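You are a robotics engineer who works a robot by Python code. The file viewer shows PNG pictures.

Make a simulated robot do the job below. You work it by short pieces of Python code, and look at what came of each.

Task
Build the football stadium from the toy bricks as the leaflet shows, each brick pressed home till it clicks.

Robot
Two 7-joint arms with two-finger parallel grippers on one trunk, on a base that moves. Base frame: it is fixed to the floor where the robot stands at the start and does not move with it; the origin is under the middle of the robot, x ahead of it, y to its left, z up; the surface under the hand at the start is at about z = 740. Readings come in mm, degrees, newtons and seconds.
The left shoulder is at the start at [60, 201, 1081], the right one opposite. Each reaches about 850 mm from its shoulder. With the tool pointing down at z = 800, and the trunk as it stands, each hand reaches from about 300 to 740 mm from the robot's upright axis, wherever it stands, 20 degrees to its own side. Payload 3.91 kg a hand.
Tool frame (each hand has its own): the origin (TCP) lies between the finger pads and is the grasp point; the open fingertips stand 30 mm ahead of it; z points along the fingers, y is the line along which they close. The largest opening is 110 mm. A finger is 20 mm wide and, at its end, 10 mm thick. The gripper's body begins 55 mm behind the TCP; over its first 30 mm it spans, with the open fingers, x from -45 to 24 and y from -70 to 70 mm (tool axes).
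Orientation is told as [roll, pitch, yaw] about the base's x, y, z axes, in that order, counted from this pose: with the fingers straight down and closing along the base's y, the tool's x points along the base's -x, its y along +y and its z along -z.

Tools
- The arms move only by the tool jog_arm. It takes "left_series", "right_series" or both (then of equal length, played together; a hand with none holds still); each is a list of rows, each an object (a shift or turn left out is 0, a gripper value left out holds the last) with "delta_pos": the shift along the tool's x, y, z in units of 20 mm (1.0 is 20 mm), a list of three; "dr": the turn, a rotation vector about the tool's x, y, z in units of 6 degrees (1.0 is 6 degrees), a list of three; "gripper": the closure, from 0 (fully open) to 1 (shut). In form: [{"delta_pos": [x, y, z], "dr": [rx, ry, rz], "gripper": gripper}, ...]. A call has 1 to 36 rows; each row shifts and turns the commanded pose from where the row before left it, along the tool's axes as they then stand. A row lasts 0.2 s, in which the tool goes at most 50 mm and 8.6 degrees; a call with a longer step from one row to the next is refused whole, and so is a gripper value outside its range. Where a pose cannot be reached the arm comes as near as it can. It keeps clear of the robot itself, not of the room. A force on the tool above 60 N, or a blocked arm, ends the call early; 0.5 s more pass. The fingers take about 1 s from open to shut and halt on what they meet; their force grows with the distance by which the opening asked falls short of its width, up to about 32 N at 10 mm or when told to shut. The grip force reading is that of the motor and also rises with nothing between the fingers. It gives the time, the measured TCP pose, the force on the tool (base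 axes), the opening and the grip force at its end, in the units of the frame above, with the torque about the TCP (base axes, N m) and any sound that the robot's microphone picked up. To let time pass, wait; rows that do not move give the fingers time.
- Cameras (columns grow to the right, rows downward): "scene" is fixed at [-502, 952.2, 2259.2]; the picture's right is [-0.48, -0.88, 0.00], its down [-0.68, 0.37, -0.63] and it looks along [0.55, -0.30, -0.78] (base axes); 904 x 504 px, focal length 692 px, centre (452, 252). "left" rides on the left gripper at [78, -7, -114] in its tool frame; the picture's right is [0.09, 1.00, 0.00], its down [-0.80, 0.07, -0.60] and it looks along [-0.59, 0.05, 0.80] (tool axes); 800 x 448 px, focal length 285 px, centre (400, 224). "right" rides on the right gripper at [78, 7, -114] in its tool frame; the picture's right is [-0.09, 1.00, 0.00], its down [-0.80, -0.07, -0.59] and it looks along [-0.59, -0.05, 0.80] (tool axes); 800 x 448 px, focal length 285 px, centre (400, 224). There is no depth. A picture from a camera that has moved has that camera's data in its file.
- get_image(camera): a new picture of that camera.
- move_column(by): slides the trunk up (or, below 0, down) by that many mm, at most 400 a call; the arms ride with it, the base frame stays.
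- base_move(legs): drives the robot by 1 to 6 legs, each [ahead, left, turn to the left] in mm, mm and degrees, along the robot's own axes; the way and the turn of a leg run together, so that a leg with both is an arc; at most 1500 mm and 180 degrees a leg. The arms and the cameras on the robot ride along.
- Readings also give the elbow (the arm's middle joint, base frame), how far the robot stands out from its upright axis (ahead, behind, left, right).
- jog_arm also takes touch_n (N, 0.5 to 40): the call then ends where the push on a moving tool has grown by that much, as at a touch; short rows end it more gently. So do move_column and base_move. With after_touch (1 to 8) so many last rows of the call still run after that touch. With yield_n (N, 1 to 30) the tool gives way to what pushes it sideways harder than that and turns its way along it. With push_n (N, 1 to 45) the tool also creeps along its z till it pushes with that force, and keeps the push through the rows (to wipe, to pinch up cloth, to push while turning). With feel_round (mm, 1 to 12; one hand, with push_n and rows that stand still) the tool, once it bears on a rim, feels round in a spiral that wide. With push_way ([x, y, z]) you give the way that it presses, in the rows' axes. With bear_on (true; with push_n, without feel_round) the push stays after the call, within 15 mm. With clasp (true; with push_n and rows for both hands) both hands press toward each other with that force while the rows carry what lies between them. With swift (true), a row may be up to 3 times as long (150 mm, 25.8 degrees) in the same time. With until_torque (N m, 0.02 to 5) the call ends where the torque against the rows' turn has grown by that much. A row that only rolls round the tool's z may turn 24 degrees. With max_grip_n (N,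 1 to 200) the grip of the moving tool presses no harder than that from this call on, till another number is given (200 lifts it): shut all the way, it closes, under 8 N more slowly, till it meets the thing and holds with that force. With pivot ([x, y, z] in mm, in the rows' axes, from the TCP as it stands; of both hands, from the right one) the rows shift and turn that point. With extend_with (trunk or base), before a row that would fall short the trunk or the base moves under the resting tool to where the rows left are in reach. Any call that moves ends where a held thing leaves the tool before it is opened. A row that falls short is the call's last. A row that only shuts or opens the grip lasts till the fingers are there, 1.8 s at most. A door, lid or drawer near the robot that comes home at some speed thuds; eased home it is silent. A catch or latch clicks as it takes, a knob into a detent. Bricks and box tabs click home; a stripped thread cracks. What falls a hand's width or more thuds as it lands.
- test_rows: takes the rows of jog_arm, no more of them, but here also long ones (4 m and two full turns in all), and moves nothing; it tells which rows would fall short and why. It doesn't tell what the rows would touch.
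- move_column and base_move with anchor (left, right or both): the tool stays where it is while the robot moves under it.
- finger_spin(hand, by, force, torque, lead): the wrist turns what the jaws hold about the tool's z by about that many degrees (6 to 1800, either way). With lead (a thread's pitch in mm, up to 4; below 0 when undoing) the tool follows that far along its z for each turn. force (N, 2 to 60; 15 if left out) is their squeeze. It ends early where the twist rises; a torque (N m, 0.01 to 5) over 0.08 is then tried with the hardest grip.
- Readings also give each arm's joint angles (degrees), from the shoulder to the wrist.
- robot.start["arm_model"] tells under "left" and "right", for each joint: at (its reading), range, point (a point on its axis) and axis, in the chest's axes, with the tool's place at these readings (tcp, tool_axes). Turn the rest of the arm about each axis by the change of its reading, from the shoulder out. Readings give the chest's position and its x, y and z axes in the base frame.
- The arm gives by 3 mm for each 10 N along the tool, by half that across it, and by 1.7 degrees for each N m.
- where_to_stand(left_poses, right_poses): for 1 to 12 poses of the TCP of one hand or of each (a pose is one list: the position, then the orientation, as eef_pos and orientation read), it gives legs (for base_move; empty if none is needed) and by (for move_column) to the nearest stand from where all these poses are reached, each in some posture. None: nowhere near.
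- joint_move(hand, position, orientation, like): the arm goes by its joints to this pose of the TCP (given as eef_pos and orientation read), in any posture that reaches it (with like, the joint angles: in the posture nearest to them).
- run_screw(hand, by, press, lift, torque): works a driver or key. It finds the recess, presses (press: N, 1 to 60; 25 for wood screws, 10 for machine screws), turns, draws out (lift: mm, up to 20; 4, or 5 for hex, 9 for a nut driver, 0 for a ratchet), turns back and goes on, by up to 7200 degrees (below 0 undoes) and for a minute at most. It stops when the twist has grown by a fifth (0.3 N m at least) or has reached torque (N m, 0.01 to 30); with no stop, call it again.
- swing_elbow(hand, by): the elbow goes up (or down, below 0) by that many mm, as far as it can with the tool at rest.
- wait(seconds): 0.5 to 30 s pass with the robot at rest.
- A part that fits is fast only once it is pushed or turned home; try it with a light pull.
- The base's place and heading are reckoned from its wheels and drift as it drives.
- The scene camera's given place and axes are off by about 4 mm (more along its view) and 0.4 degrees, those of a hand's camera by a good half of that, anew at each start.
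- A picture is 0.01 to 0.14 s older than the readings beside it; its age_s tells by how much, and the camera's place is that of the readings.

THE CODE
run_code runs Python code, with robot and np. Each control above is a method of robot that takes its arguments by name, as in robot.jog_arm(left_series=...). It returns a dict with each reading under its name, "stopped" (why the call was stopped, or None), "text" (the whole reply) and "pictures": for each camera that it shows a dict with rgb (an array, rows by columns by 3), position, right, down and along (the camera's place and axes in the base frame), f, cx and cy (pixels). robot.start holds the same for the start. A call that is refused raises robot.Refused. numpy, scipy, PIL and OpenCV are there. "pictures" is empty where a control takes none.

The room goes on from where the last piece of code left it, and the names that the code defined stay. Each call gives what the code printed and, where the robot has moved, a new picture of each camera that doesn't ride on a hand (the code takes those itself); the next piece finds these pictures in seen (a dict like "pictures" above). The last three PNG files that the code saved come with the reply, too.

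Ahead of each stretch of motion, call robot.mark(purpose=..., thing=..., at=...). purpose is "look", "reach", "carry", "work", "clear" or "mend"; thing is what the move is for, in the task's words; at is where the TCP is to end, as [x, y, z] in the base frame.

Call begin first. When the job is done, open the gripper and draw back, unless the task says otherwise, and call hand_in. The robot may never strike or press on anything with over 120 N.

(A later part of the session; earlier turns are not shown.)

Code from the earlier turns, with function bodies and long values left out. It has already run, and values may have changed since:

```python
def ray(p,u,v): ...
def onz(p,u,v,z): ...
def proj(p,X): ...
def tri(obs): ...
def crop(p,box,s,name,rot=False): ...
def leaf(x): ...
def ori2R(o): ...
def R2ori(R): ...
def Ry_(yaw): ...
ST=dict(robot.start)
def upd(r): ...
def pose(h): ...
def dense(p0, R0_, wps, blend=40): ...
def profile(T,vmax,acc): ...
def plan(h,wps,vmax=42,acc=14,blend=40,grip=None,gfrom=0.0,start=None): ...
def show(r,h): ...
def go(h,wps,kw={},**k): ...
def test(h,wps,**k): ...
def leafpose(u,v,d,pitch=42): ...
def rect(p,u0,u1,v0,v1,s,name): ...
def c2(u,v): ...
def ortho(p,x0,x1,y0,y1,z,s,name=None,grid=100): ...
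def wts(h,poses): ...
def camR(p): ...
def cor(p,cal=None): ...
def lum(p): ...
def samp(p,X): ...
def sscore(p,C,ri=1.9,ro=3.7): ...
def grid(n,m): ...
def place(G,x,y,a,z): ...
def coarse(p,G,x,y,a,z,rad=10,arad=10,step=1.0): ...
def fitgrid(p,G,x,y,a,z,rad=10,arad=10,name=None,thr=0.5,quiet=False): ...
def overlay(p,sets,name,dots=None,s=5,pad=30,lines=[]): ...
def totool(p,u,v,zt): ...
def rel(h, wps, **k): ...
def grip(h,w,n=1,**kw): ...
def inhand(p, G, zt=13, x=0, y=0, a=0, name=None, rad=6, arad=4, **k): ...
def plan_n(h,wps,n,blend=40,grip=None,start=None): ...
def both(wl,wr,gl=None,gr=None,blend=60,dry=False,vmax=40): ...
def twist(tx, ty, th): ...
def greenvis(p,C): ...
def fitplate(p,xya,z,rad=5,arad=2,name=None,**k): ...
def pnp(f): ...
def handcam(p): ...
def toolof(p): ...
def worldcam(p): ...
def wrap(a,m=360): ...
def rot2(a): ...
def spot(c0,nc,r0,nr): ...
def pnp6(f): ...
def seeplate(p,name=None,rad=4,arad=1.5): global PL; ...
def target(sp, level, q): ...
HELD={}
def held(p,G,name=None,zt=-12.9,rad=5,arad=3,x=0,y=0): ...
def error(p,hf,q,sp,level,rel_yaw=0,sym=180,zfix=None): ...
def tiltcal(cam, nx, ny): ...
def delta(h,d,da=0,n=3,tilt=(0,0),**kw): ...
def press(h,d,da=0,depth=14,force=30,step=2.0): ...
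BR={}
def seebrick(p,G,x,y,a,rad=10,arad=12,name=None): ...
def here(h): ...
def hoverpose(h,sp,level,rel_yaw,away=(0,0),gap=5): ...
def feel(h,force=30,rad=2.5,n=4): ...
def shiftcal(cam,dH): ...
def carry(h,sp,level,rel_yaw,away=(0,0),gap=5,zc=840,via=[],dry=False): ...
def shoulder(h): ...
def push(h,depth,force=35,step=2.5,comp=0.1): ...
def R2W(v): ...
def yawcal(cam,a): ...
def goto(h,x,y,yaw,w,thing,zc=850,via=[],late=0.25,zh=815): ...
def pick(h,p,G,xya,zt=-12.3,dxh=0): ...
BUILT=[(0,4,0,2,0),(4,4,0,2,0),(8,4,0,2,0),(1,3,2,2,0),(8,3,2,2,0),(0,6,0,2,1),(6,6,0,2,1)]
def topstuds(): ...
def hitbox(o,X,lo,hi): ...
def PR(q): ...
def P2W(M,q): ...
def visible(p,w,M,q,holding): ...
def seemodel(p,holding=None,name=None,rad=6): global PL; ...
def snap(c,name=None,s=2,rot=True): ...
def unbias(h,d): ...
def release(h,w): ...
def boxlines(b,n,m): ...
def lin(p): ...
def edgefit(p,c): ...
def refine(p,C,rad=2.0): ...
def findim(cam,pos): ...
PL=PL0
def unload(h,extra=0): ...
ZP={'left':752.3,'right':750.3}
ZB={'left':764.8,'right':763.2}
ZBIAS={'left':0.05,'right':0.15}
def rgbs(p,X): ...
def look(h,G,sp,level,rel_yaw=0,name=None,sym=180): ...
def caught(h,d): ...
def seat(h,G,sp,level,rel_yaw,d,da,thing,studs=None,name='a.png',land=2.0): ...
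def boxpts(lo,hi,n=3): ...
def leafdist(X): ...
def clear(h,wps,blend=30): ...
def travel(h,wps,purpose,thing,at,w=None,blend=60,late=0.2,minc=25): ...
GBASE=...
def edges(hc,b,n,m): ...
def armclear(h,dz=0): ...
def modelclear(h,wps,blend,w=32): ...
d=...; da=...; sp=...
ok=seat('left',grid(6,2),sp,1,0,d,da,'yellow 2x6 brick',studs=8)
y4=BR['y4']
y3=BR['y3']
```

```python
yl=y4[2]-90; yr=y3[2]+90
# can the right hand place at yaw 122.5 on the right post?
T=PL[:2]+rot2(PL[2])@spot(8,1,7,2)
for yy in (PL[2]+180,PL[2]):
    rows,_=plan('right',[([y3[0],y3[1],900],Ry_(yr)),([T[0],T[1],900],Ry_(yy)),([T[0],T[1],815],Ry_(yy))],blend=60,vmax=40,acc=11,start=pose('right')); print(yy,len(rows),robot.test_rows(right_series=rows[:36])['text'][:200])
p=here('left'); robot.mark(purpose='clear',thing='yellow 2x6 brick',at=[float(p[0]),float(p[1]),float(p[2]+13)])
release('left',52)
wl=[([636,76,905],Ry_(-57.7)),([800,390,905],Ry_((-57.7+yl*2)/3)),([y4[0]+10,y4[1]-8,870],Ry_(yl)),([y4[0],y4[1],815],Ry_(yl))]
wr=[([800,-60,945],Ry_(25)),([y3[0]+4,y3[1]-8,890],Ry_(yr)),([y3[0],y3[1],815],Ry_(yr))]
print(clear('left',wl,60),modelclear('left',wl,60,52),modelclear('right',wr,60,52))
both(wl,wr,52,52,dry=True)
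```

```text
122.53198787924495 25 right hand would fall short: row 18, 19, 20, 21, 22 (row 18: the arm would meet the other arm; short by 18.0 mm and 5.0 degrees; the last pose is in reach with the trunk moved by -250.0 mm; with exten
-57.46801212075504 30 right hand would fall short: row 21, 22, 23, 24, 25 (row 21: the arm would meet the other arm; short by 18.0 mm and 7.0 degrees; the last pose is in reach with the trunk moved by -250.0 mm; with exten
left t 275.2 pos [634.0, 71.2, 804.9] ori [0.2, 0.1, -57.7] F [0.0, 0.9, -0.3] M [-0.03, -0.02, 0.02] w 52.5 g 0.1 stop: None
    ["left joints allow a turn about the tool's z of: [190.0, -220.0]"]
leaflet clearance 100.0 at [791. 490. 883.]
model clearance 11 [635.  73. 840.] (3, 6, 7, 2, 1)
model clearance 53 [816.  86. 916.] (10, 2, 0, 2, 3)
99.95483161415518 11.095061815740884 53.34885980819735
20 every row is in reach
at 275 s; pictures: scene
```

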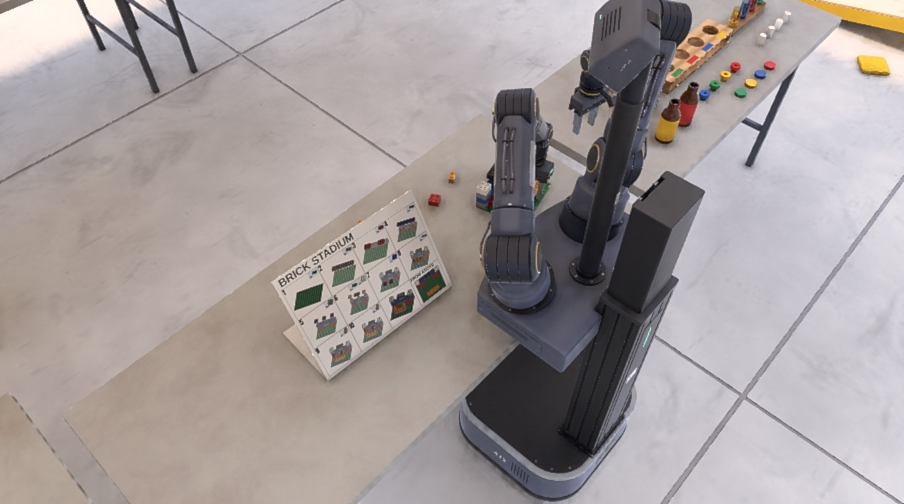

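```python
robot.mark(purpose='reach',thing='yellow 1x2 bricks',at=[float(y3[0]),float(y3[1]),776.])
both(wl,wr,52,52)
armclear('left'); armclear('left',-40)
G12=grid(1,2); print(G12)
pl=snap('left','a.png'); pr=snap('right','b.png')
fl=seebrick(pl,G12,y4[0],y4[1],yl,rad=10,arad=12); fr=seebrick(pr,G12,y3[0],y3[1],yr,rad=10,arad=12,name='c.png')
```

```text
left t 280.5 pos [777.8, 555.9, 814.5] ori [0.3, 0.0, -111.6] F [-0.6, -0.3, 0.0] M [-0.02, -0.01, -0.01] w 52.5 g 0.1 stop: None
    ["left joints allow a turn about the tool's z of: [70.0, -330.0]", "right joints allow a turn about the tool's z of: [230.0, -180.0]"]
right t 280.5 pos [827.0, 228.1, 813.6] ori [-0.2, 0.2, 51.9] F [-0.6, 0.6, -0.6] M [0.01, 0.01, 0.01] w 52.5 g 0.1 stop: None
    ["left joints allow a turn about the tool's z of: [70.0, -330.0]", "right joints allow a turn about the tool's z of: [230.0, -180.0]"]
forearm axis to leaflet 118.0 upper arm 196.0
forearm axis to leaflet 93.0 upper arm 174.0
[[ 0. -8.]
 [ 0.  8.]]
fit [ 779.1   555.56 -111.56] z 764.8 n 2 / 2 rms 0.01 sc 0.77 | free [ 779.07  555.45 -111.56  764.56] 0.0
fit [824.95 226.64  51.97] z 763.2 n 2 / 2 rms 0.01 sc 0.79 | free [824.88 226.57  51.97 763.42] 0.0
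at 281 s; pictures: scene, a.png, b.png, c.png
```

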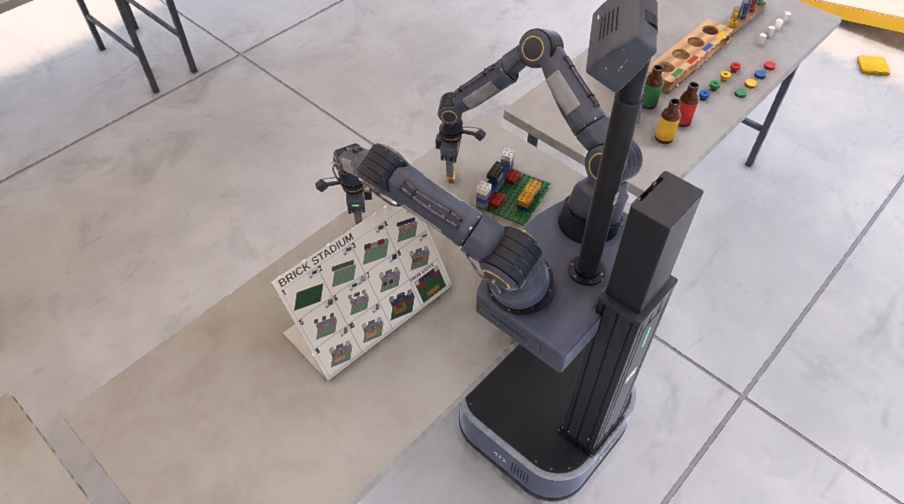

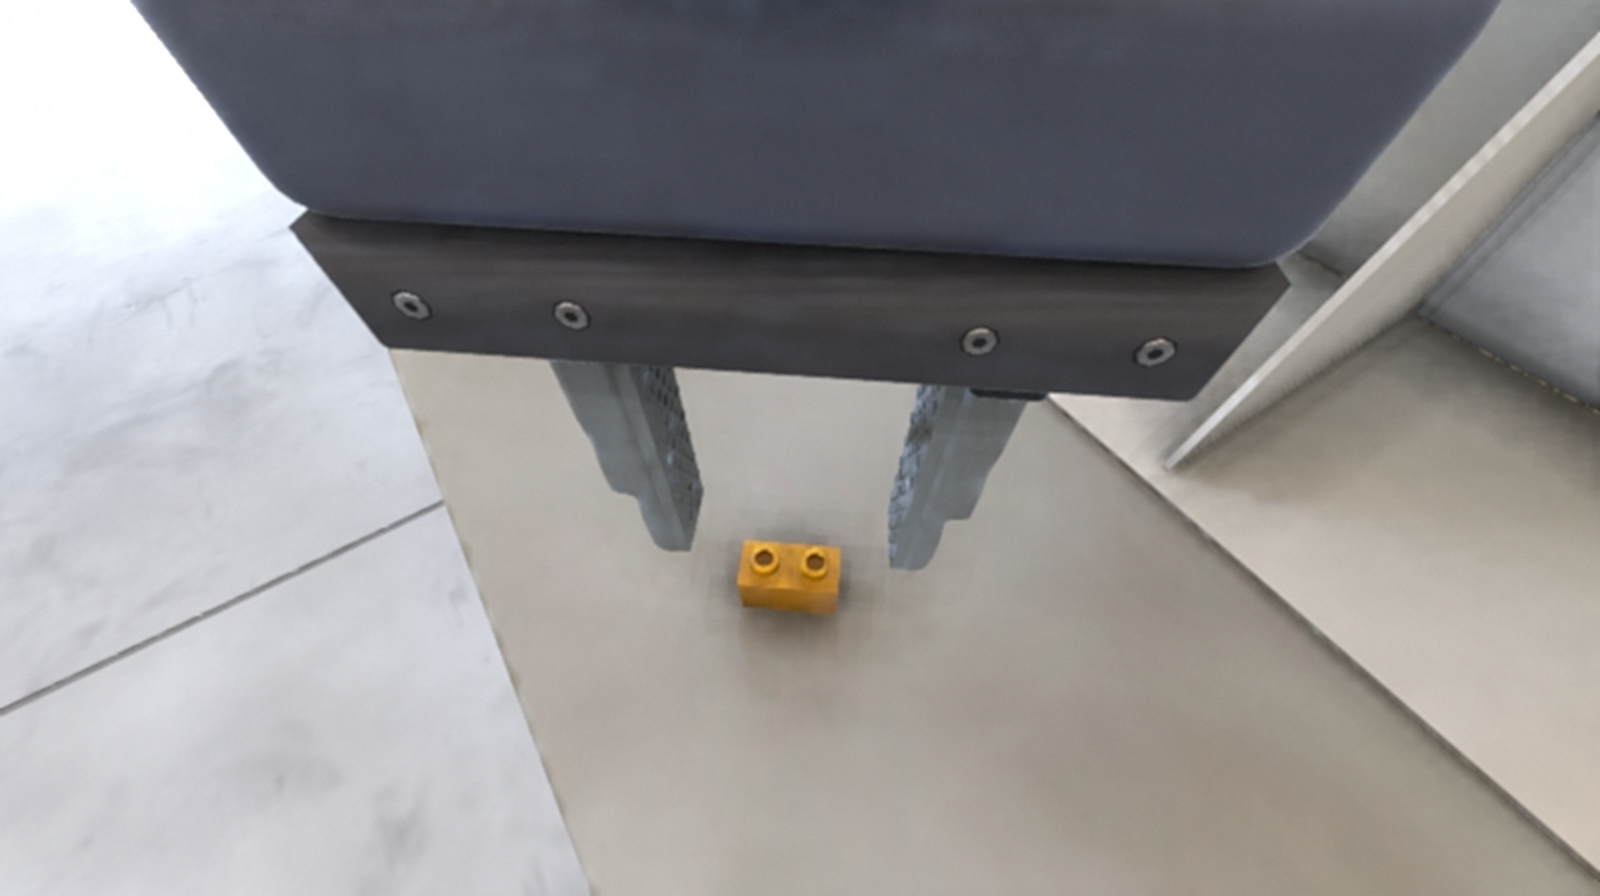

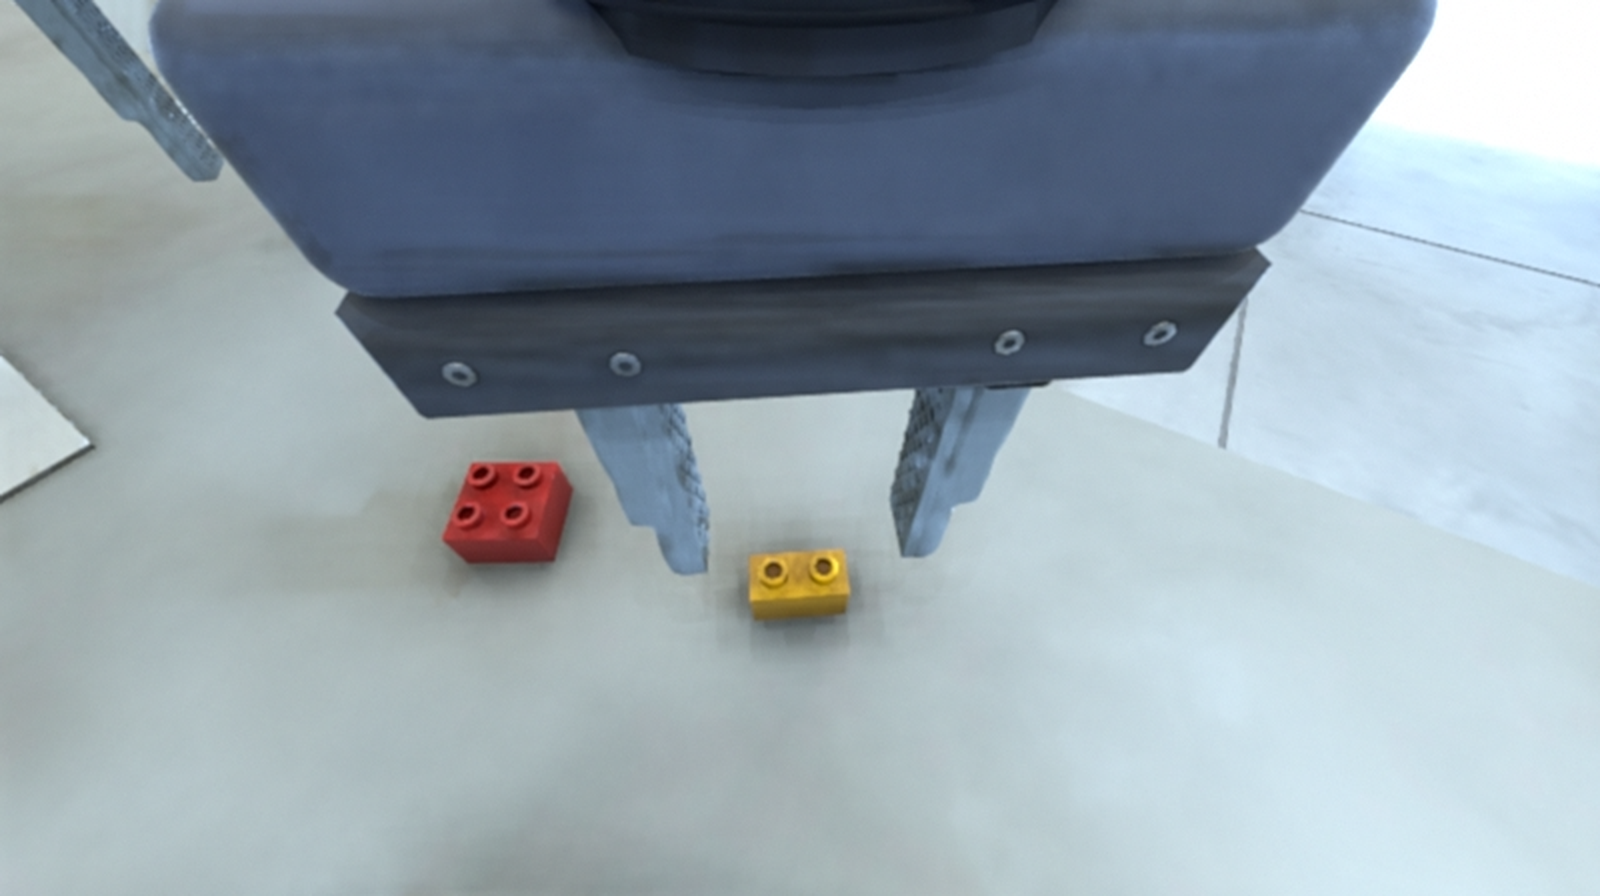

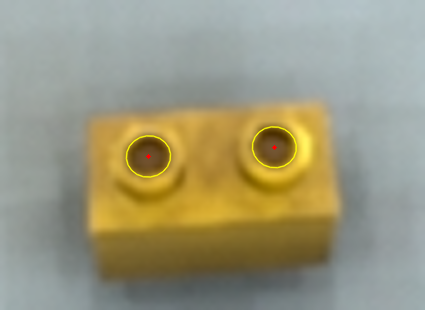

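```python
def pickrows(h,p,f,zt=-12.8):
    tp,tR=toolof(p); x,y,a=f['xya']; zg=f['z']-zt
    rows,_=plan(h,[([x,y,zg+min(20,(tp[2]-zg)*0.5)],Ry_(a)),([x,y,zg],Ry_(a))],vmax=16,acc=8,blend=12,start=(tp,tR)); return rows
def pick2(pl,fl,pr,fr,G,zt=-12.8):
    a=pickrows('left',pl,fl,zt); b=pickrows('right',pr,fr,zt)
    while len(a)<len(b): a.append({})
    while len(b)<len(a): b.append({})
    r=upd(robot.jog_arm(left_series=a+[{'gripper':1.0}],right_series=b+[{'gripper':1.0}])); show(r,'left'); show(r,'right')
    for h,f in (('left',fl),('right',fr)):
        q=snap(h); z=f['z']-toolof(q)[0][2]; print('expected z in hand',round(z,2)); held(q,G,zt=z); crop(q,(300,120,500,260),4,h+'.png',True)
pick2(pl,fl,pr,fr,G12)
```

```text
left t 283.1 pos [777.0, 556.9, 780.1] ori [-0.2, -0.3, -111.6] F [-0.5, 0.0, -1.3] M [0.0, 0.02, 0.01] w 30.4 g 31.8 stop: None
    ["left joints allow a turn about the tool's z of: [70.0, -330.0]", "right joints allow a turn about the tool's z of: [230.0, -190.0]"]
right t 283.1 pos [826.6, 226.0, 779.3] ori [0.0, -0.2, 51.9] F [-0.7, 0.1, 2.5] M [0.0, 0.01, 0.03] w 30.3 g 32.0 stop: None
    ["left joints allow a turn about the tool's z of: [70.0, -330.0]", "right joints allow a turn about the tool's z of: [230.0, -190.0]"]
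expected z in hand -13.97
held [-0.8  -0.02  0.36] n 2 rms 0.01 | free [ -0.84  -0.02   0.36 -13.9 ] | tilt 
expected z in hand -14.91
held [ 1.18 -0.05  0.12] n 2 rms 0.07 | free [  0.64   0.     0.13 -14.  ] | tilt
at 283 s; pictures: scene, left.png, right.png
```

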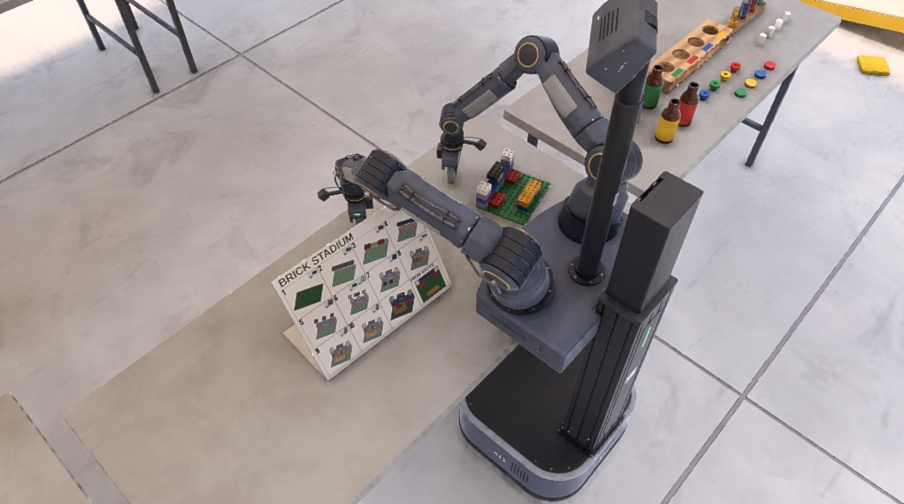

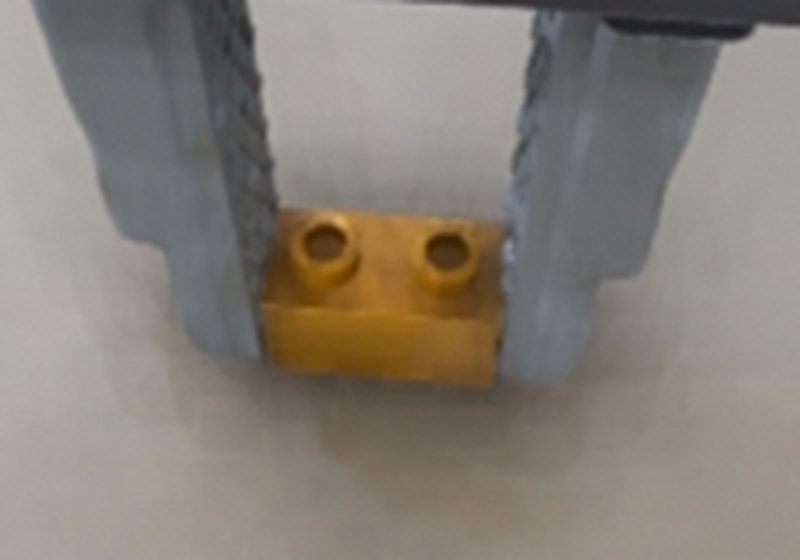

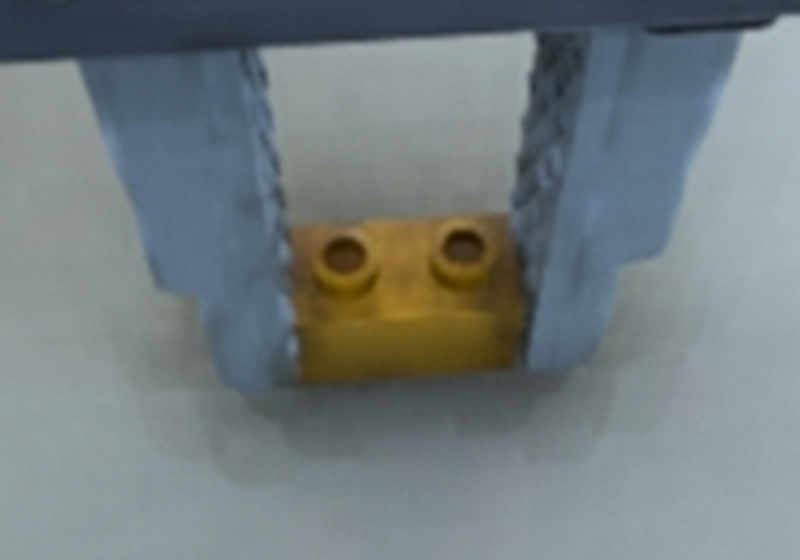

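```python
for h in ('left','right'):
    zz=[]
    for k in range(3):
        q=snap(h); f=fitgrid(handcam(q),G12,*HELD[h]['xya'],HELD[h]['z'],rad=0,quiet=True); zz.append(f['free'][3])
    print(h,np.round(zz,2))
    z=float(np.mean(zz))+ZBIAS[h]; held(q,G12,zt=z,x=HELD[h]['xya'][0]); HELD[h]['zs']=[z,z]
spR=spot(8,1,7,2); spL=spot(3,1,7,2)
goal,yaw=hoverpose('right',spR,2,180); print(goal,yaw)
pR=here('right'); pL=here('left')
wr=[([pR[0],pR[1],905],Ry_(yr+10)),([goal[0],goal[1],905],Ry_(yaw)),(goal,Ry_(yaw))]
wl=[([pL[0]+8,pL[1]-6,870],Ry_(yl)),([795,400,905],Ry_(-85)),([735,320,905],Ry_(-65))]
print(clear('left',wl,45),modelclear('right',wr,45,32))
both(wl,wr,blend=45,dry=True)
```

```text
left [-14.12 -13.96 -13.98]
held [-0.8  -0.02  0.31] n 2 rms 0.0 | free [ -0.8   -0.02   0.31 -13.98] | tilt 
right [-13.9  -14.04 -13.97]
held [ 0.51 -0.    0.04] n 2 rms 0.01 | free [  0.6   -0.01   0.04 -13.97] | tilt 
[654.94231424  36.75640436 831.22093058] 122.48751214052383
leaflet clearance 71.0 at [735. 320. 905.]
model clearance 27 [655.  37. 853.] (3, 6, 7, 2, 1)
71.44257186271977 26.52093058398325
16 every row is in reach
at 283 s; pictures: scene
```

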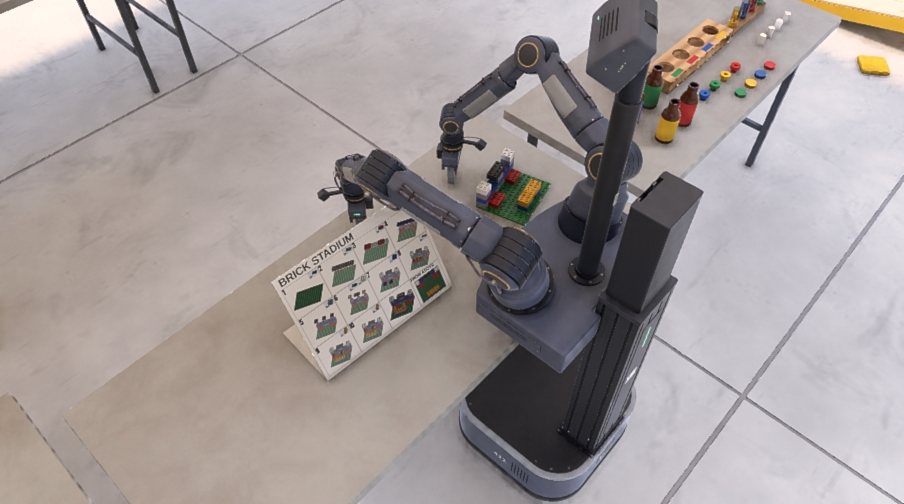

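```python
wl[-1]=([738,298,905],Ry_(-65))
robot.mark(purpose='carry',thing='yellow 1x2 brick',at=[float(v) for v in goal])
both(wl,wr,blend=45)
d,da=look('right',G12,spR,2,180,name='a.png')
```

```text
left t 287.5 pos [737.5, 294.8, 902.2] ori [0.3, 0.4, -65.0] F [0.3, 0.2, -0.3] M [-0.02, -0.01, 0.03] w 30.4 g 32.3 stop: None
    ["left joints allow a turn about the tool's z of: [150.0, -260.0]", "right joints allow a turn about the tool's z of: [360.0, -120.0]"]
right t 287.5 pos [654.7, 37.0, 828.9] ori [0.2, 0.1, 122.8] F [-0.1, -0.8, 0.5] M [0.01, -0.02, -0.02] w 30.3 g 32.0 stop: None
    ["left joints allow a turn about the tool's z of: [150.0, -260.0]", "right joints allow a turn about the tool's z of: [360.0, -120.0]"]
held [ 0.59 -0.02  0.04] n 2 rms 0.1 | free [  1.3   -0.09   0.03 -15.17] | tilt 
   z studs -15.17 z edges -14.45 [(0.1, 30.0), (0.45, 57.0), (0.25, 63.0)] False
model [675.6   96.44 -57.33 750.58  -0.04   0.03] n 37 / 39 rms 0.13
to go [ 3.44 -0.31 -1.48] turn -0.08 | tool [653.8  36.7 828.4] [  0.24   0.13 122.71] plate normal in hand [-0.11  0.19]
at 288 s; pictures: scene, a.png
```

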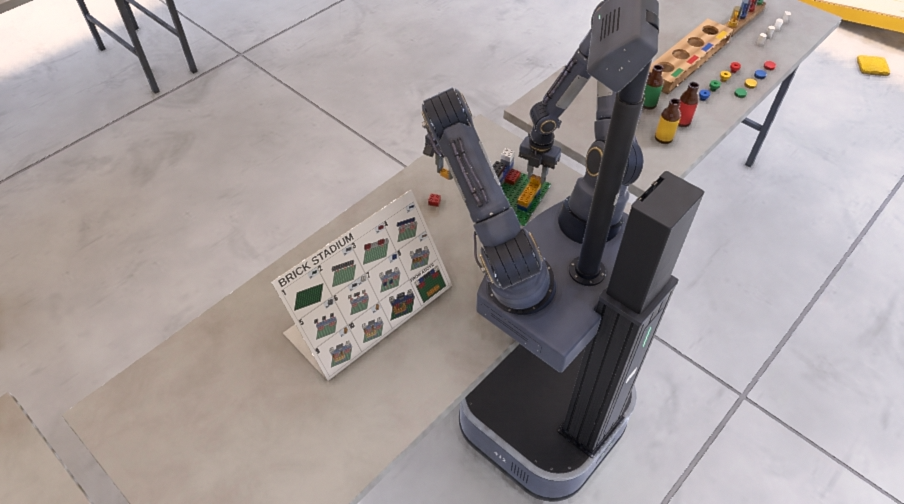

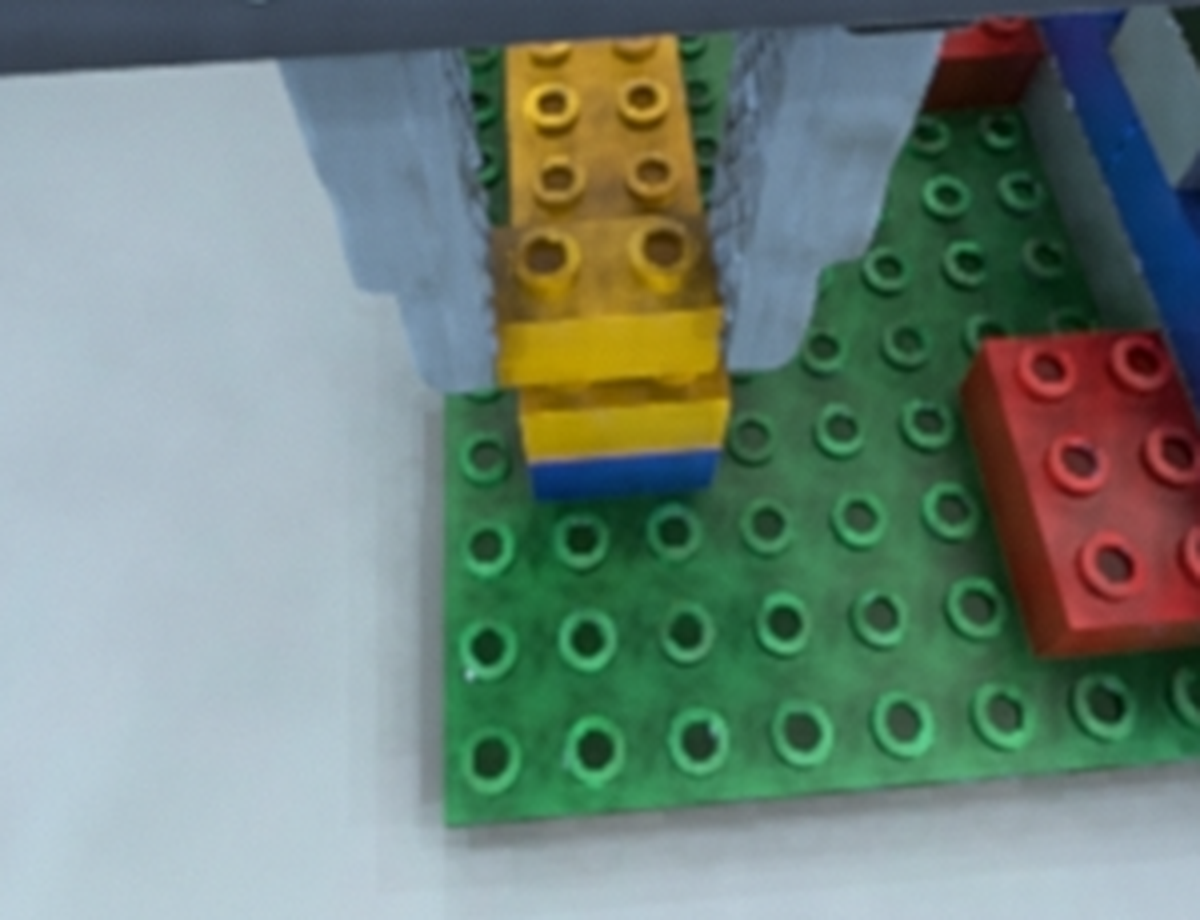

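```python
HELD['right']['zfix']=-14.25
ok=seat('right',G12,spR,2,180,d,da,'yellow 1x2 brick',studs=2); print(ok)
```

```text
right t 288.6 pos [655.9, 35.9, 828.0] ori [0.2, 0.1, 122.8] F [-0.8, 1.8, 0.4] M [-0.04, 0.02, 0.02] w 30.3 g 31.5 stop: None
    ["right joints allow a turn about the tool's z of: [360.0, -120.0]"]
held [ 0.74 -0.01  0.04] n 2 rms 0.07 | free [  1.28  -0.06   0.03 -15.12] | tilt 
   z studs -15.12 z edges -14.05 [(0.15, 20.0), (0.55, 24.0), (0.2, 59.0)] False
model [675.81  96.14 -57.42 750.28  -0.04  -0.05] n 39 / 41 rms 0.13
to go [ 2.   -0.03 -0.91] turn -0.16 | tool [655.4  36.1 827.6] [  0.26   0.1  122.71] plate normal in hand [-0.04  0.28]
right t 289.7 pos [655.3, 35.0, 828.8] ori [0.3, 0.1, 122.6] F [-0.4, -0.2, 0.2] M [0.0, 0.0, -0.05] w 30.3 g 31.8 stop: None
    ["right joints allow a turn about the tool's z of: [360.0, -120.0]"]
held [ 0.75 -0.03  0.02] n 2 rms 0.06 | free [  1.24  -0.08   0.01 -15.06] | tilt 
   z studs -15.06 z edges -14.53 [(0.05, 13.0), (0.5, 28.0), (0.25, 72.0)] False
model [674.8   96.27 -57.49 749.92  -0.04  -0.03] n 38 / 39 rms 0.11
to go [ 0.82  0.88 -1.61] turn -0.08 | tool [655.4  35.4 827.9] [  0.24   0.11 122.56] plate normal in hand [-0.06  0.24]
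right t 290.5 pos [658.6, 37.3, 827.4] ori [0.2, 0.1, 122.7] F [-0.5, 0.0, -0.2] M [-0.01, 0.02, 0.05] w 30.3 g 32.1 stop: None
    ["right joints allow a turn about the tool's z of: [360.0, -120.0]"]
held [ 0.76 -0.02  0.09] n 2 rms 0.06 | free [  1.23  -0.06   0.08 -15.04] | tilt 
   z studs -15.04 z edges -14.32 [(0.05, 29.0), (0.45, 58.0), (0.2, 95.0)] False
model [675.73  96.51 -57.47 750.04  -0.02  -0.07] n 38 / 39 rms 0.1
to go [-0.69 -0.72 -1.1 ] turn -0.19 | tool [657.9  37.2 827.5] [  0.22   0.12 122.64] plate normal in hand [-0.06  0.27]
right t 291.3 pos [657.1, 35.8, 826.2] ori [0.2, 0.1, 122.7] F [-0.2, 0.0, -0.5] M [0.07, 0.02, -0.01] w 30.3 g 31.6 stop: None
    ["right joints allow a turn about the tool's z of: [360.0, -120.0]"]
held [ 0.76 -0.02  0.02] n 2 rms 0.07 | free [  1.25  -0.06   0.01 -15.07] | tilt 
   z studs -15.07 z edges -9.36 [(0.0, 11.0), (0.5, 27.0), (-1.25, 85.0)] False
model [675.59  96.06 -57.25 750.37  -0.06   0.01] n 36 / 37 rms 0.12
to go [0.14 0.04 0.87] turn 0.06 | tool [657.2  35.9 825.9] [  0.2    0.1  122.67] plate normal in hand [-0.05  0.16]
right t 292.7 pos [657.5, 35.8, 822.8] ori [0.0, 0.3, 122.6] F [1.1, -3.0, 16.4] M [0.05, -0.13, -0.01] w 30.3 g 31.9 stop: None
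    ["right joints allow a turn about the tool's z of: [360.0, -120.0]", 'heard: click']
held [ 0.75 -0.02 -0.01] n 2 rms 0.06 | free [  1.23  -0.06  -0.02 -15.04] | tilt 
   z studs -15.04 z edges -13.08 [(-0.05, 15.0), (0.5, 51.0), (-0.25, 11.0)] False
model [676.31  96.13 -57.23 750.57  -0.09   0.02] n 34 / 34 rms 0.12
to go [ 0.09 -0.1   4.74] turn 0.25 | tool [657.8  36.2 822.3] [ -0.03   0.31 122.54] plate normal in hand [-0.25 -0.1 ]
CLICK [ 0.09 -0.1   4.74]
True
at 293 s; pictures: scene, a.png
```

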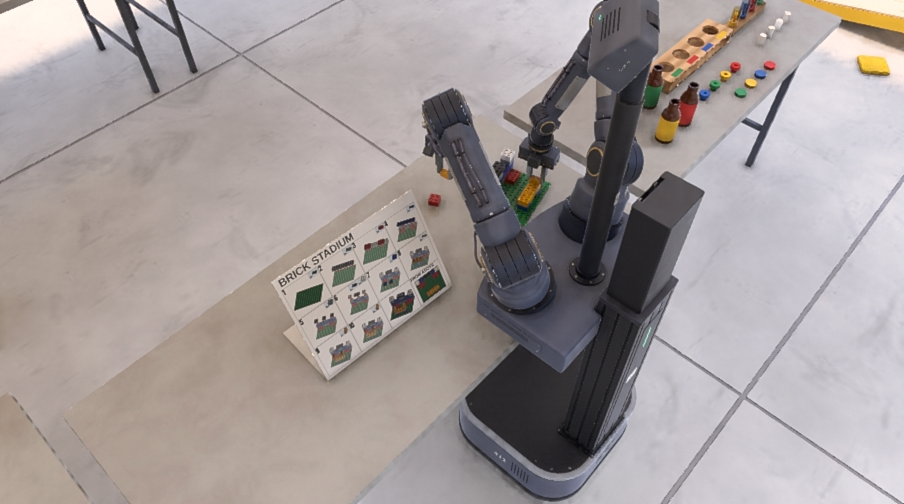

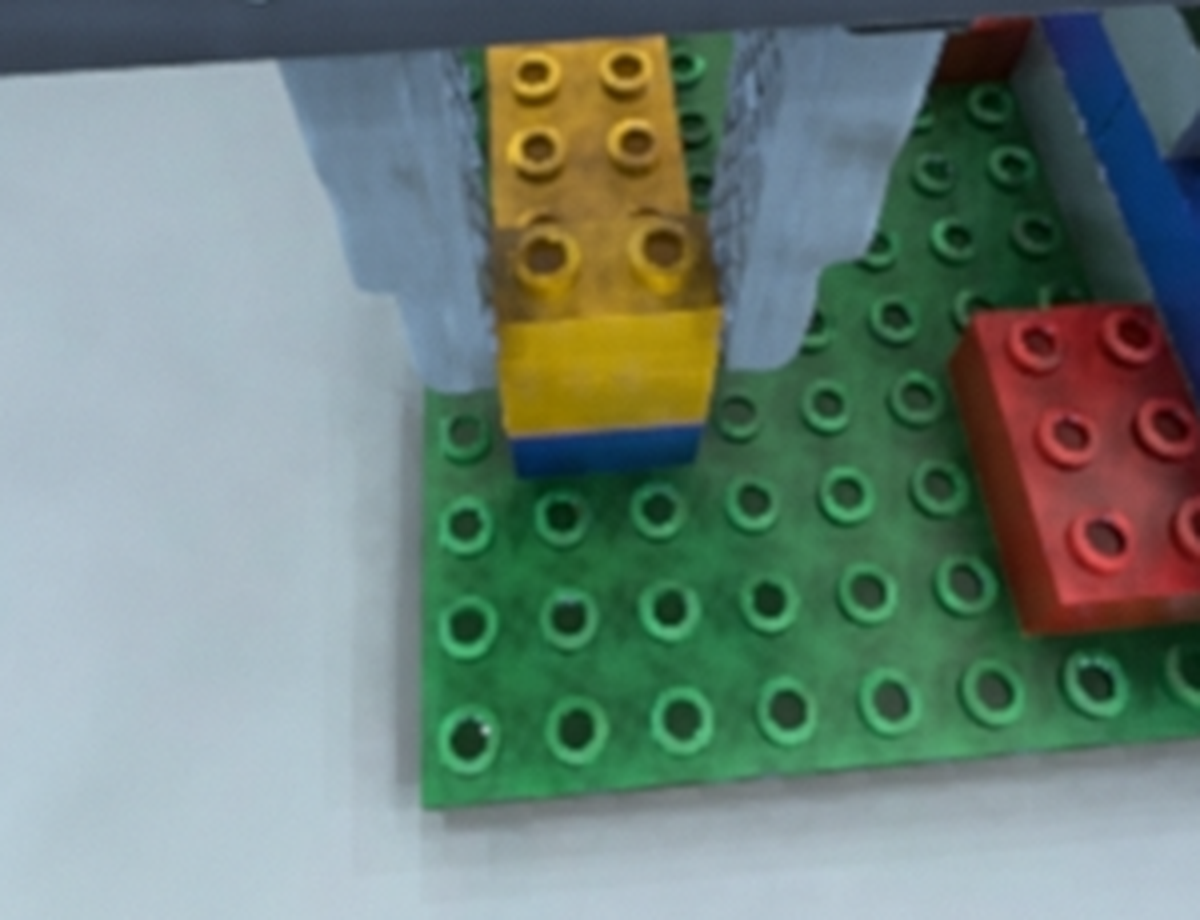

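```python
BUILT.append((8,1,7,2,2))
p=here('right'); robot.mark(purpose='clear',thing='yellow 1x2 brick',at=[float(p[0]),float(p[1]),float(p[2]+7)])
release('right',52)
goal,yaw=hoverpose('left',spL,2,0,gap=5.5); print(goal,yaw)
pR=here('right')
wr=[([pR[0],pR[1],900],Ry_(122.5)),([655,-150,935],Ry_(105))]
wl=[([goal[0]+4,goal[1]+6,900],Ry_(yaw)),(goal,Ry_(yaw))]
c1,c2,c3=clear('left',wl,40),modelclear('left',wl,40,32),modelclear('right',wr,40,52)
n=max(len(plan('left',wl,start=pose('left'),vmax=40)[0]),len(plan('right',wr,start=pose('right'),vmax=40)[0]))
t=robot.test_rows(left_series=plan_n('left',wl,n,40),right_series=plan_n('right',wr,n,40))['text']; print(t)
if 'every row is in reach' in t and c1>30 and c2>8 and c3>6:
    robot.mark(purpose='carry',thing='yellow 1x2 brick',at=[float(v) for v in goal])
    both(wl,wr,blend=40)
    d,da=look('left',G12,spL,2,0,name='a.png')
```

```text
right t 293.6 pos [658.6, 36.4, 825.7] ori [0.2, -0.3, 122.5] F [0.9, -0.5, -0.3] M [-0.01, 0.01, 0.02] w 52.6 g 0.0 stop: None
    ["right joints allow a turn about the tool's z of: [360.0, -120.0]"]
[614.74084348 103.10718226 833.86938224] -57.5338701719271
leaflet clearance 92.0 at [739. 296. 902.]
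model clearance 27 [616. 105. 856.] (3, 6, 7, 2, 1)
model clearance 15 [659.  36. 861.] (8, 1, 7, 2, 2)
every row is in reach
left t 296.1 pos [615.9, 102.9, 833.1] ori [-0.1, -0.3, -57.7] F [-0.7, -0.5, 0.3] M [-0.03, 0.02, 0.03] w 30.4 g 32.2 stop: None
    ["left joints allow a turn about the tool's z of: [200.0, -230.0]", "right joints allow a turn about the tool's z of: [290.0, -60.0]"]
right t 296.1 pos [655.6, -149.5, 936.2] ori [-0.4, -0.2, 105.4] F [0.0, 0.0, 0.1] M [-0.01, -0.02, 0.01] w 52.6 g 0.2 stop: None
    ["left joints allow a turn about the tool's z of: [200.0, -230.0]", "right joints allow a turn about the tool's z of: [290.0, -60.0]"]
held [-0.74  0.02  0.43] n 2 rms 0.04 | free [ -0.45   0.05   0.43 -14.45] | tilt 
   z studs -14.45 z edges -13.74 [(0.15, 0.0), (0.55, 0.0), (0.3, 0.0)] False
model [675.39  97.93 -57.24 751.8    0.1   -0.03] n 36 / 39 rms 0.13
to go [-2.31  2.26 -4.75] turn -0.04 | tool [616.  102.9 832.8] [ -0.12  -0.27 -57.63] plate normal in hand [ 0.34 -0.19]
at 296 s; pictures: scene, a.png
```

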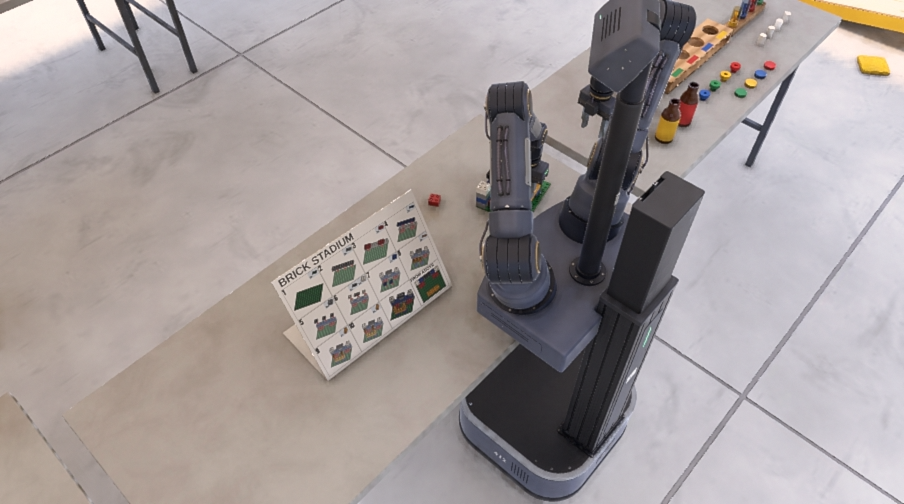

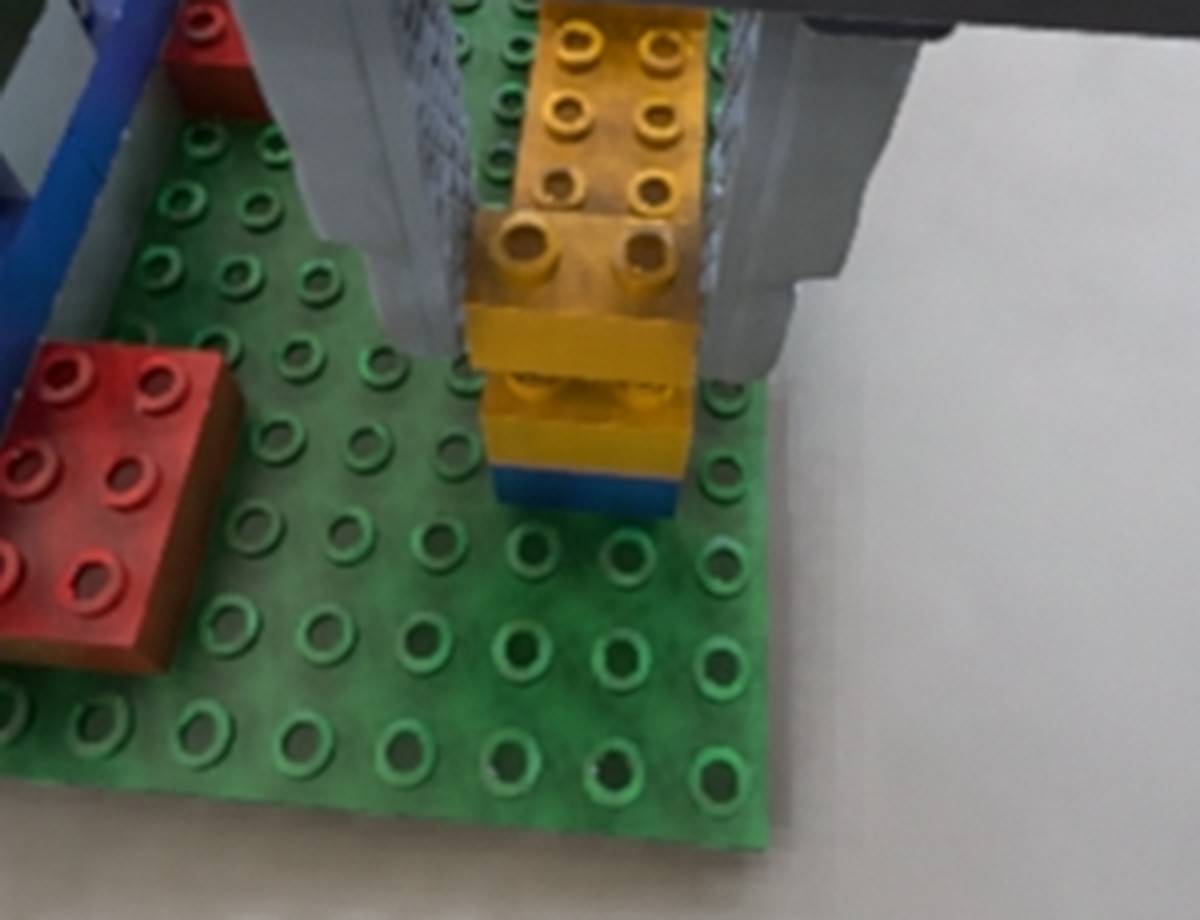

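```python
HELD['left']['zfix']=-13.97
ok=seat('left',G12,spL,2,0,d,da,'yellow 1x2 brick',studs=2); print(ok)
```

```text
left t 296.9 pos [613.0, 106.5, 830.3] ori [-0.1, -0.3, -57.7] F [-0.4, -1.0, 0.4] M [-0.02, 0.06, 0.04] w 30.4 g 31.9 stop: None
    ["left joints allow a turn about the tool's z of: [200.0, -230.0]"]
held [-0.68  0.01  0.26] n 2 rms 0.03 | free [ -0.48   0.03   0.27 -14.45] | tilt 
   z studs -14.45 z edges -13.55 [(0.1, 0.0), (0.55, 0.0), (0.2, 0.0)] False
model [675.71  98.68 -57.31 751.78   0.02  -0.08] n 36 / 40 rms 0.11
to go [ 1.12 -0.11 -2.13] turn 0.06 | tool [612.9 106.  829.9] [ -0.06  -0.3  -57.63] plate normal in hand [ 0.28 -0.14]
left t 297.6 pos [613.3, 104.9, 829.6] ori [-0.1, -0.3, -57.7] F [0.5, 0.1, -0.4] M [0.01, -0.01, -0.02] w 30.4 g 31.9 stop: None
    ["left joints allow a turn about the tool's z of: [200.0, -230.0]"]
held [-0.76 -0.01  0.34] n 2 rms 0.04 | free [ -0.47   0.02   0.34 -14.45] | tilt 
   z studs -14.45 z edges -13.56 [(0.1, 0.0), (0.55, 0.0), (0.2, 0.0)] False
model [676.17  97.38 -57.29 752.19  -0.02  -0.03] n 39 / 41 rms 0.11
to go [ 1.54  0.84 -1.7 ] turn -0.0 | tool [613.  103.8 829.9] [ -0.13  -0.29 -57.62] plate normal in hand [ 0.26 -0.14]
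left t 298.7 pos [613.0, 106.2, 831.0] ori [-0.1, -0.3, -57.7] F [-0.2, 0.3, 0.5] M [0.0, -0.01, -0.02] w 30.4 g 32.1 stop: None
    ["left joints allow a turn about the tool's z of: [200.0, -230.0]"]
held [-0.73  0.01  0.37] n 2 rms 0.07 | free [ -0.25   0.06   0.38 -14.77] | tilt 
   z studs -14.77 z edges -13.7 [(0.1, 0.0), (0.55, 0.0), (0.15, 0.0)] False
model [675.56  97.91 -57.26 752.05   0.04  -0.02] n 38 / 40 rms 0.1
to go [ 0.41  0.04 -2.11] turn -0.02 | tool [613.5 105.1 830.2] [ -0.11  -0.27 -57.61] plate normal in hand [ 0.29 -0.15]
left t 299.5 pos [613.5, 104.9, 827.2] ori [-0.1, -0.3, -57.7] F [-0.1, -0.7, 0.2] M [0.0, 0.02, 0.0] w 30.4 g 32.1 stop: None
    ["left joints allow a turn about the tool's z of: [200.0, -230.0]"]
held [-0.75  0.    0.31] n 2 rms 0.07 | free [ -0.25   0.05   0.32 -14.79] | tilt 
   z studs -14.79 z edges -13.72 [(0.05, 0.0), (0.55, 0.0), (0.1, 0.0)] False
model [675.2   97.78 -57.33 752.26   0.1   -0.08] n 37 / 40 rms 0.12
to go [-0.1   0.35  0.97] turn -0.03 | tool [613.6 104.7 827.3] [ -0.1   -0.29 -57.62] plate normal in hand [ 0.33 -0.22]
left t 300.4 pos [614.7, 105.8, 824.1] ori [0.0, -0.5, -57.5] F [-0.6, 0.7, 13.1] M [0.02, 0.01, 0.0] w 30.4 g 32.0 stop: None
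    ["left joints allow a turn about the tool's z of: [200.0, -230.0]", 'heard: click']
held [-0.75  0.02  0.38] n 2 rms 0.06 | free [ -0.35   0.06   0.39 -14.64] | tilt 
   z studs -14.64 z edges -11.96 [(0.1, 0.0), (0.6, 0.0), (-0.3, 0.0)] False
model [675.91  98.1  -57.27 752.57   0.02  -0.1 ] n 37 / 39 rms 0.13
to go [-0.07  0.33  4.93] turn -0.15 | tool [614.1 105.1 823.6] [ -0.    -0.44 -57.51] plate normal in hand [ 0.41 -0.1 ]
CLICK [-0.07  0.33  4.93]
True
at 300 s; pictures: scene, a.png
```

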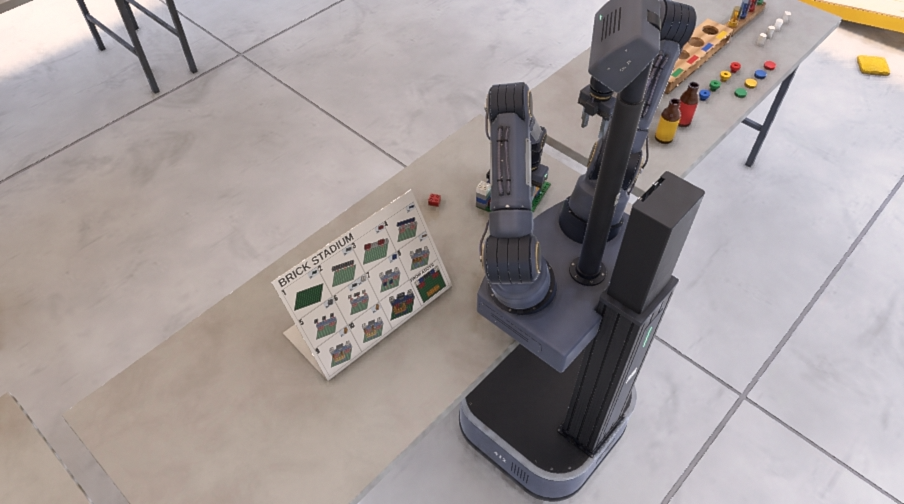

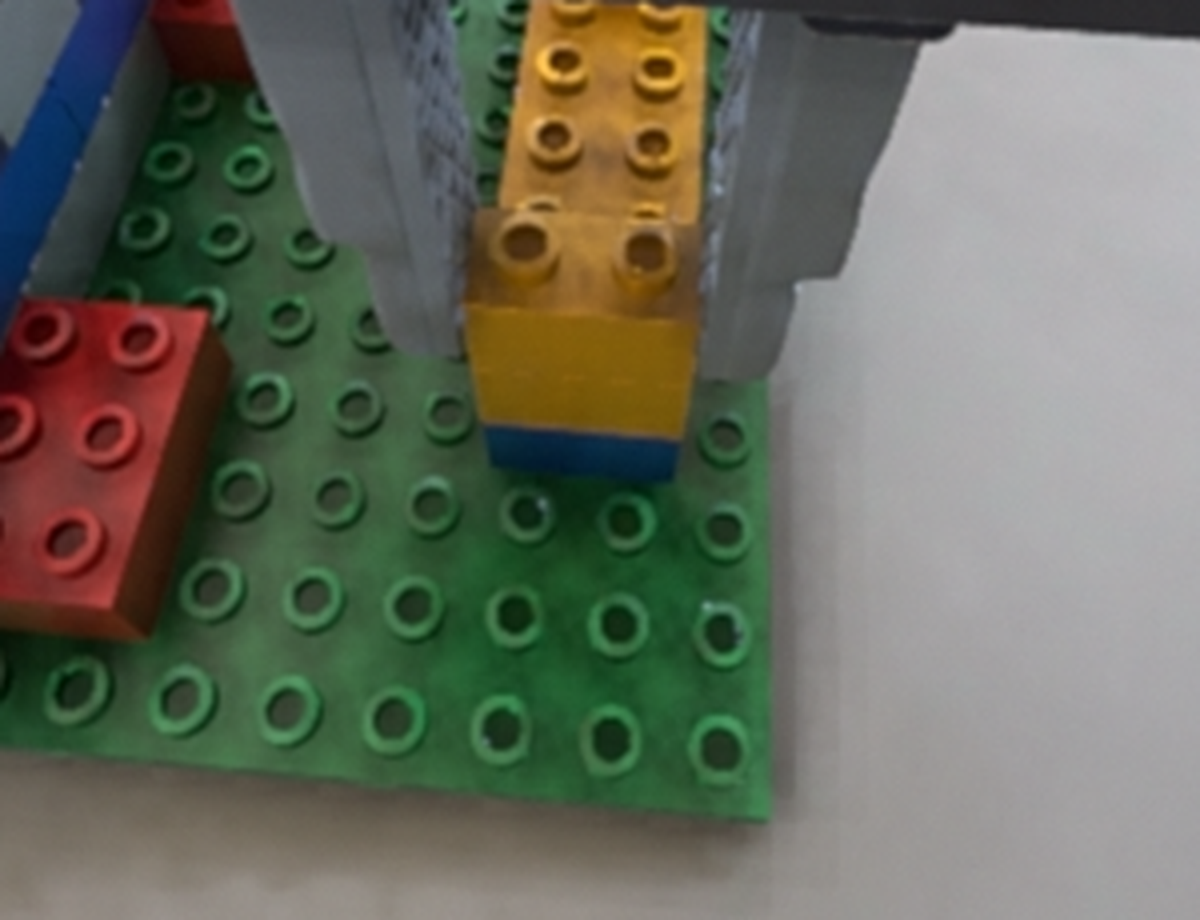

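```python
BUILT.append((3,1,7,2,2))
p=here('left'); robot.mark(purpose='clear',thing='yellow 1x2 brick',at=[float(p[0]),float(p[1]+12),895.])
release('left',52)
p=here('left'); wl=[([p[0],p[1]+1,868],Ry_(-57.5)),([p[0]-2,p[1]+14,895],Ry_(-50))]
print(modelclear('left',wl,12,52))
rel('left',wl,blend=12,vmax=30,acc=11)
y2=BR['y2']; y1=BR['y1']
robot.mark(purpose='reach',thing='yellow 1x2 brick',at=[float(y2[0]),float(y2[1]),778.])
r=upd(robot.base_move(legs=[[-220,0,0]])); print(r['stopped'],ST['robot x, y, heading'],here('left'),here('right'),ST['left_elbow'])
pl=snap('left','a.png'); pr=snap('right','b.png')
```

```text
left t 301.3 pos [614.9, 105.8, 824.3] ori [0.0, -0.3, -57.4] F [0.1, -0.1, 0.3] M [0.0, 0.0, -0.01] w 52.6 g 0.0 stop: None
    ["left joints allow a turn about the tool's z of: [200.0, -230.0]"]
model clearance 11 [615. 107. 859.] (3, 1, 7, 2, 2)
11.318639519477898
left t 303.0 pos [611.4, 121.6, 895.4] ori [-0.2, 0.2, -50.4] F [0.2, -0.2, -0.1] M [-0.03, -0.01, 0.03] w 52.6 g 0.0 stop: None
    ["left joints allow a turn about the tool's z of: [200.0, -220.0]"]
None [51.2, 110.6, 19.4] [396.9  47.5 894.1] [ 441.7 -223.6  933.3] [256.8, 217.0, 1322.9]
at 305 s; pictures: scene, a.png, b.png
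```

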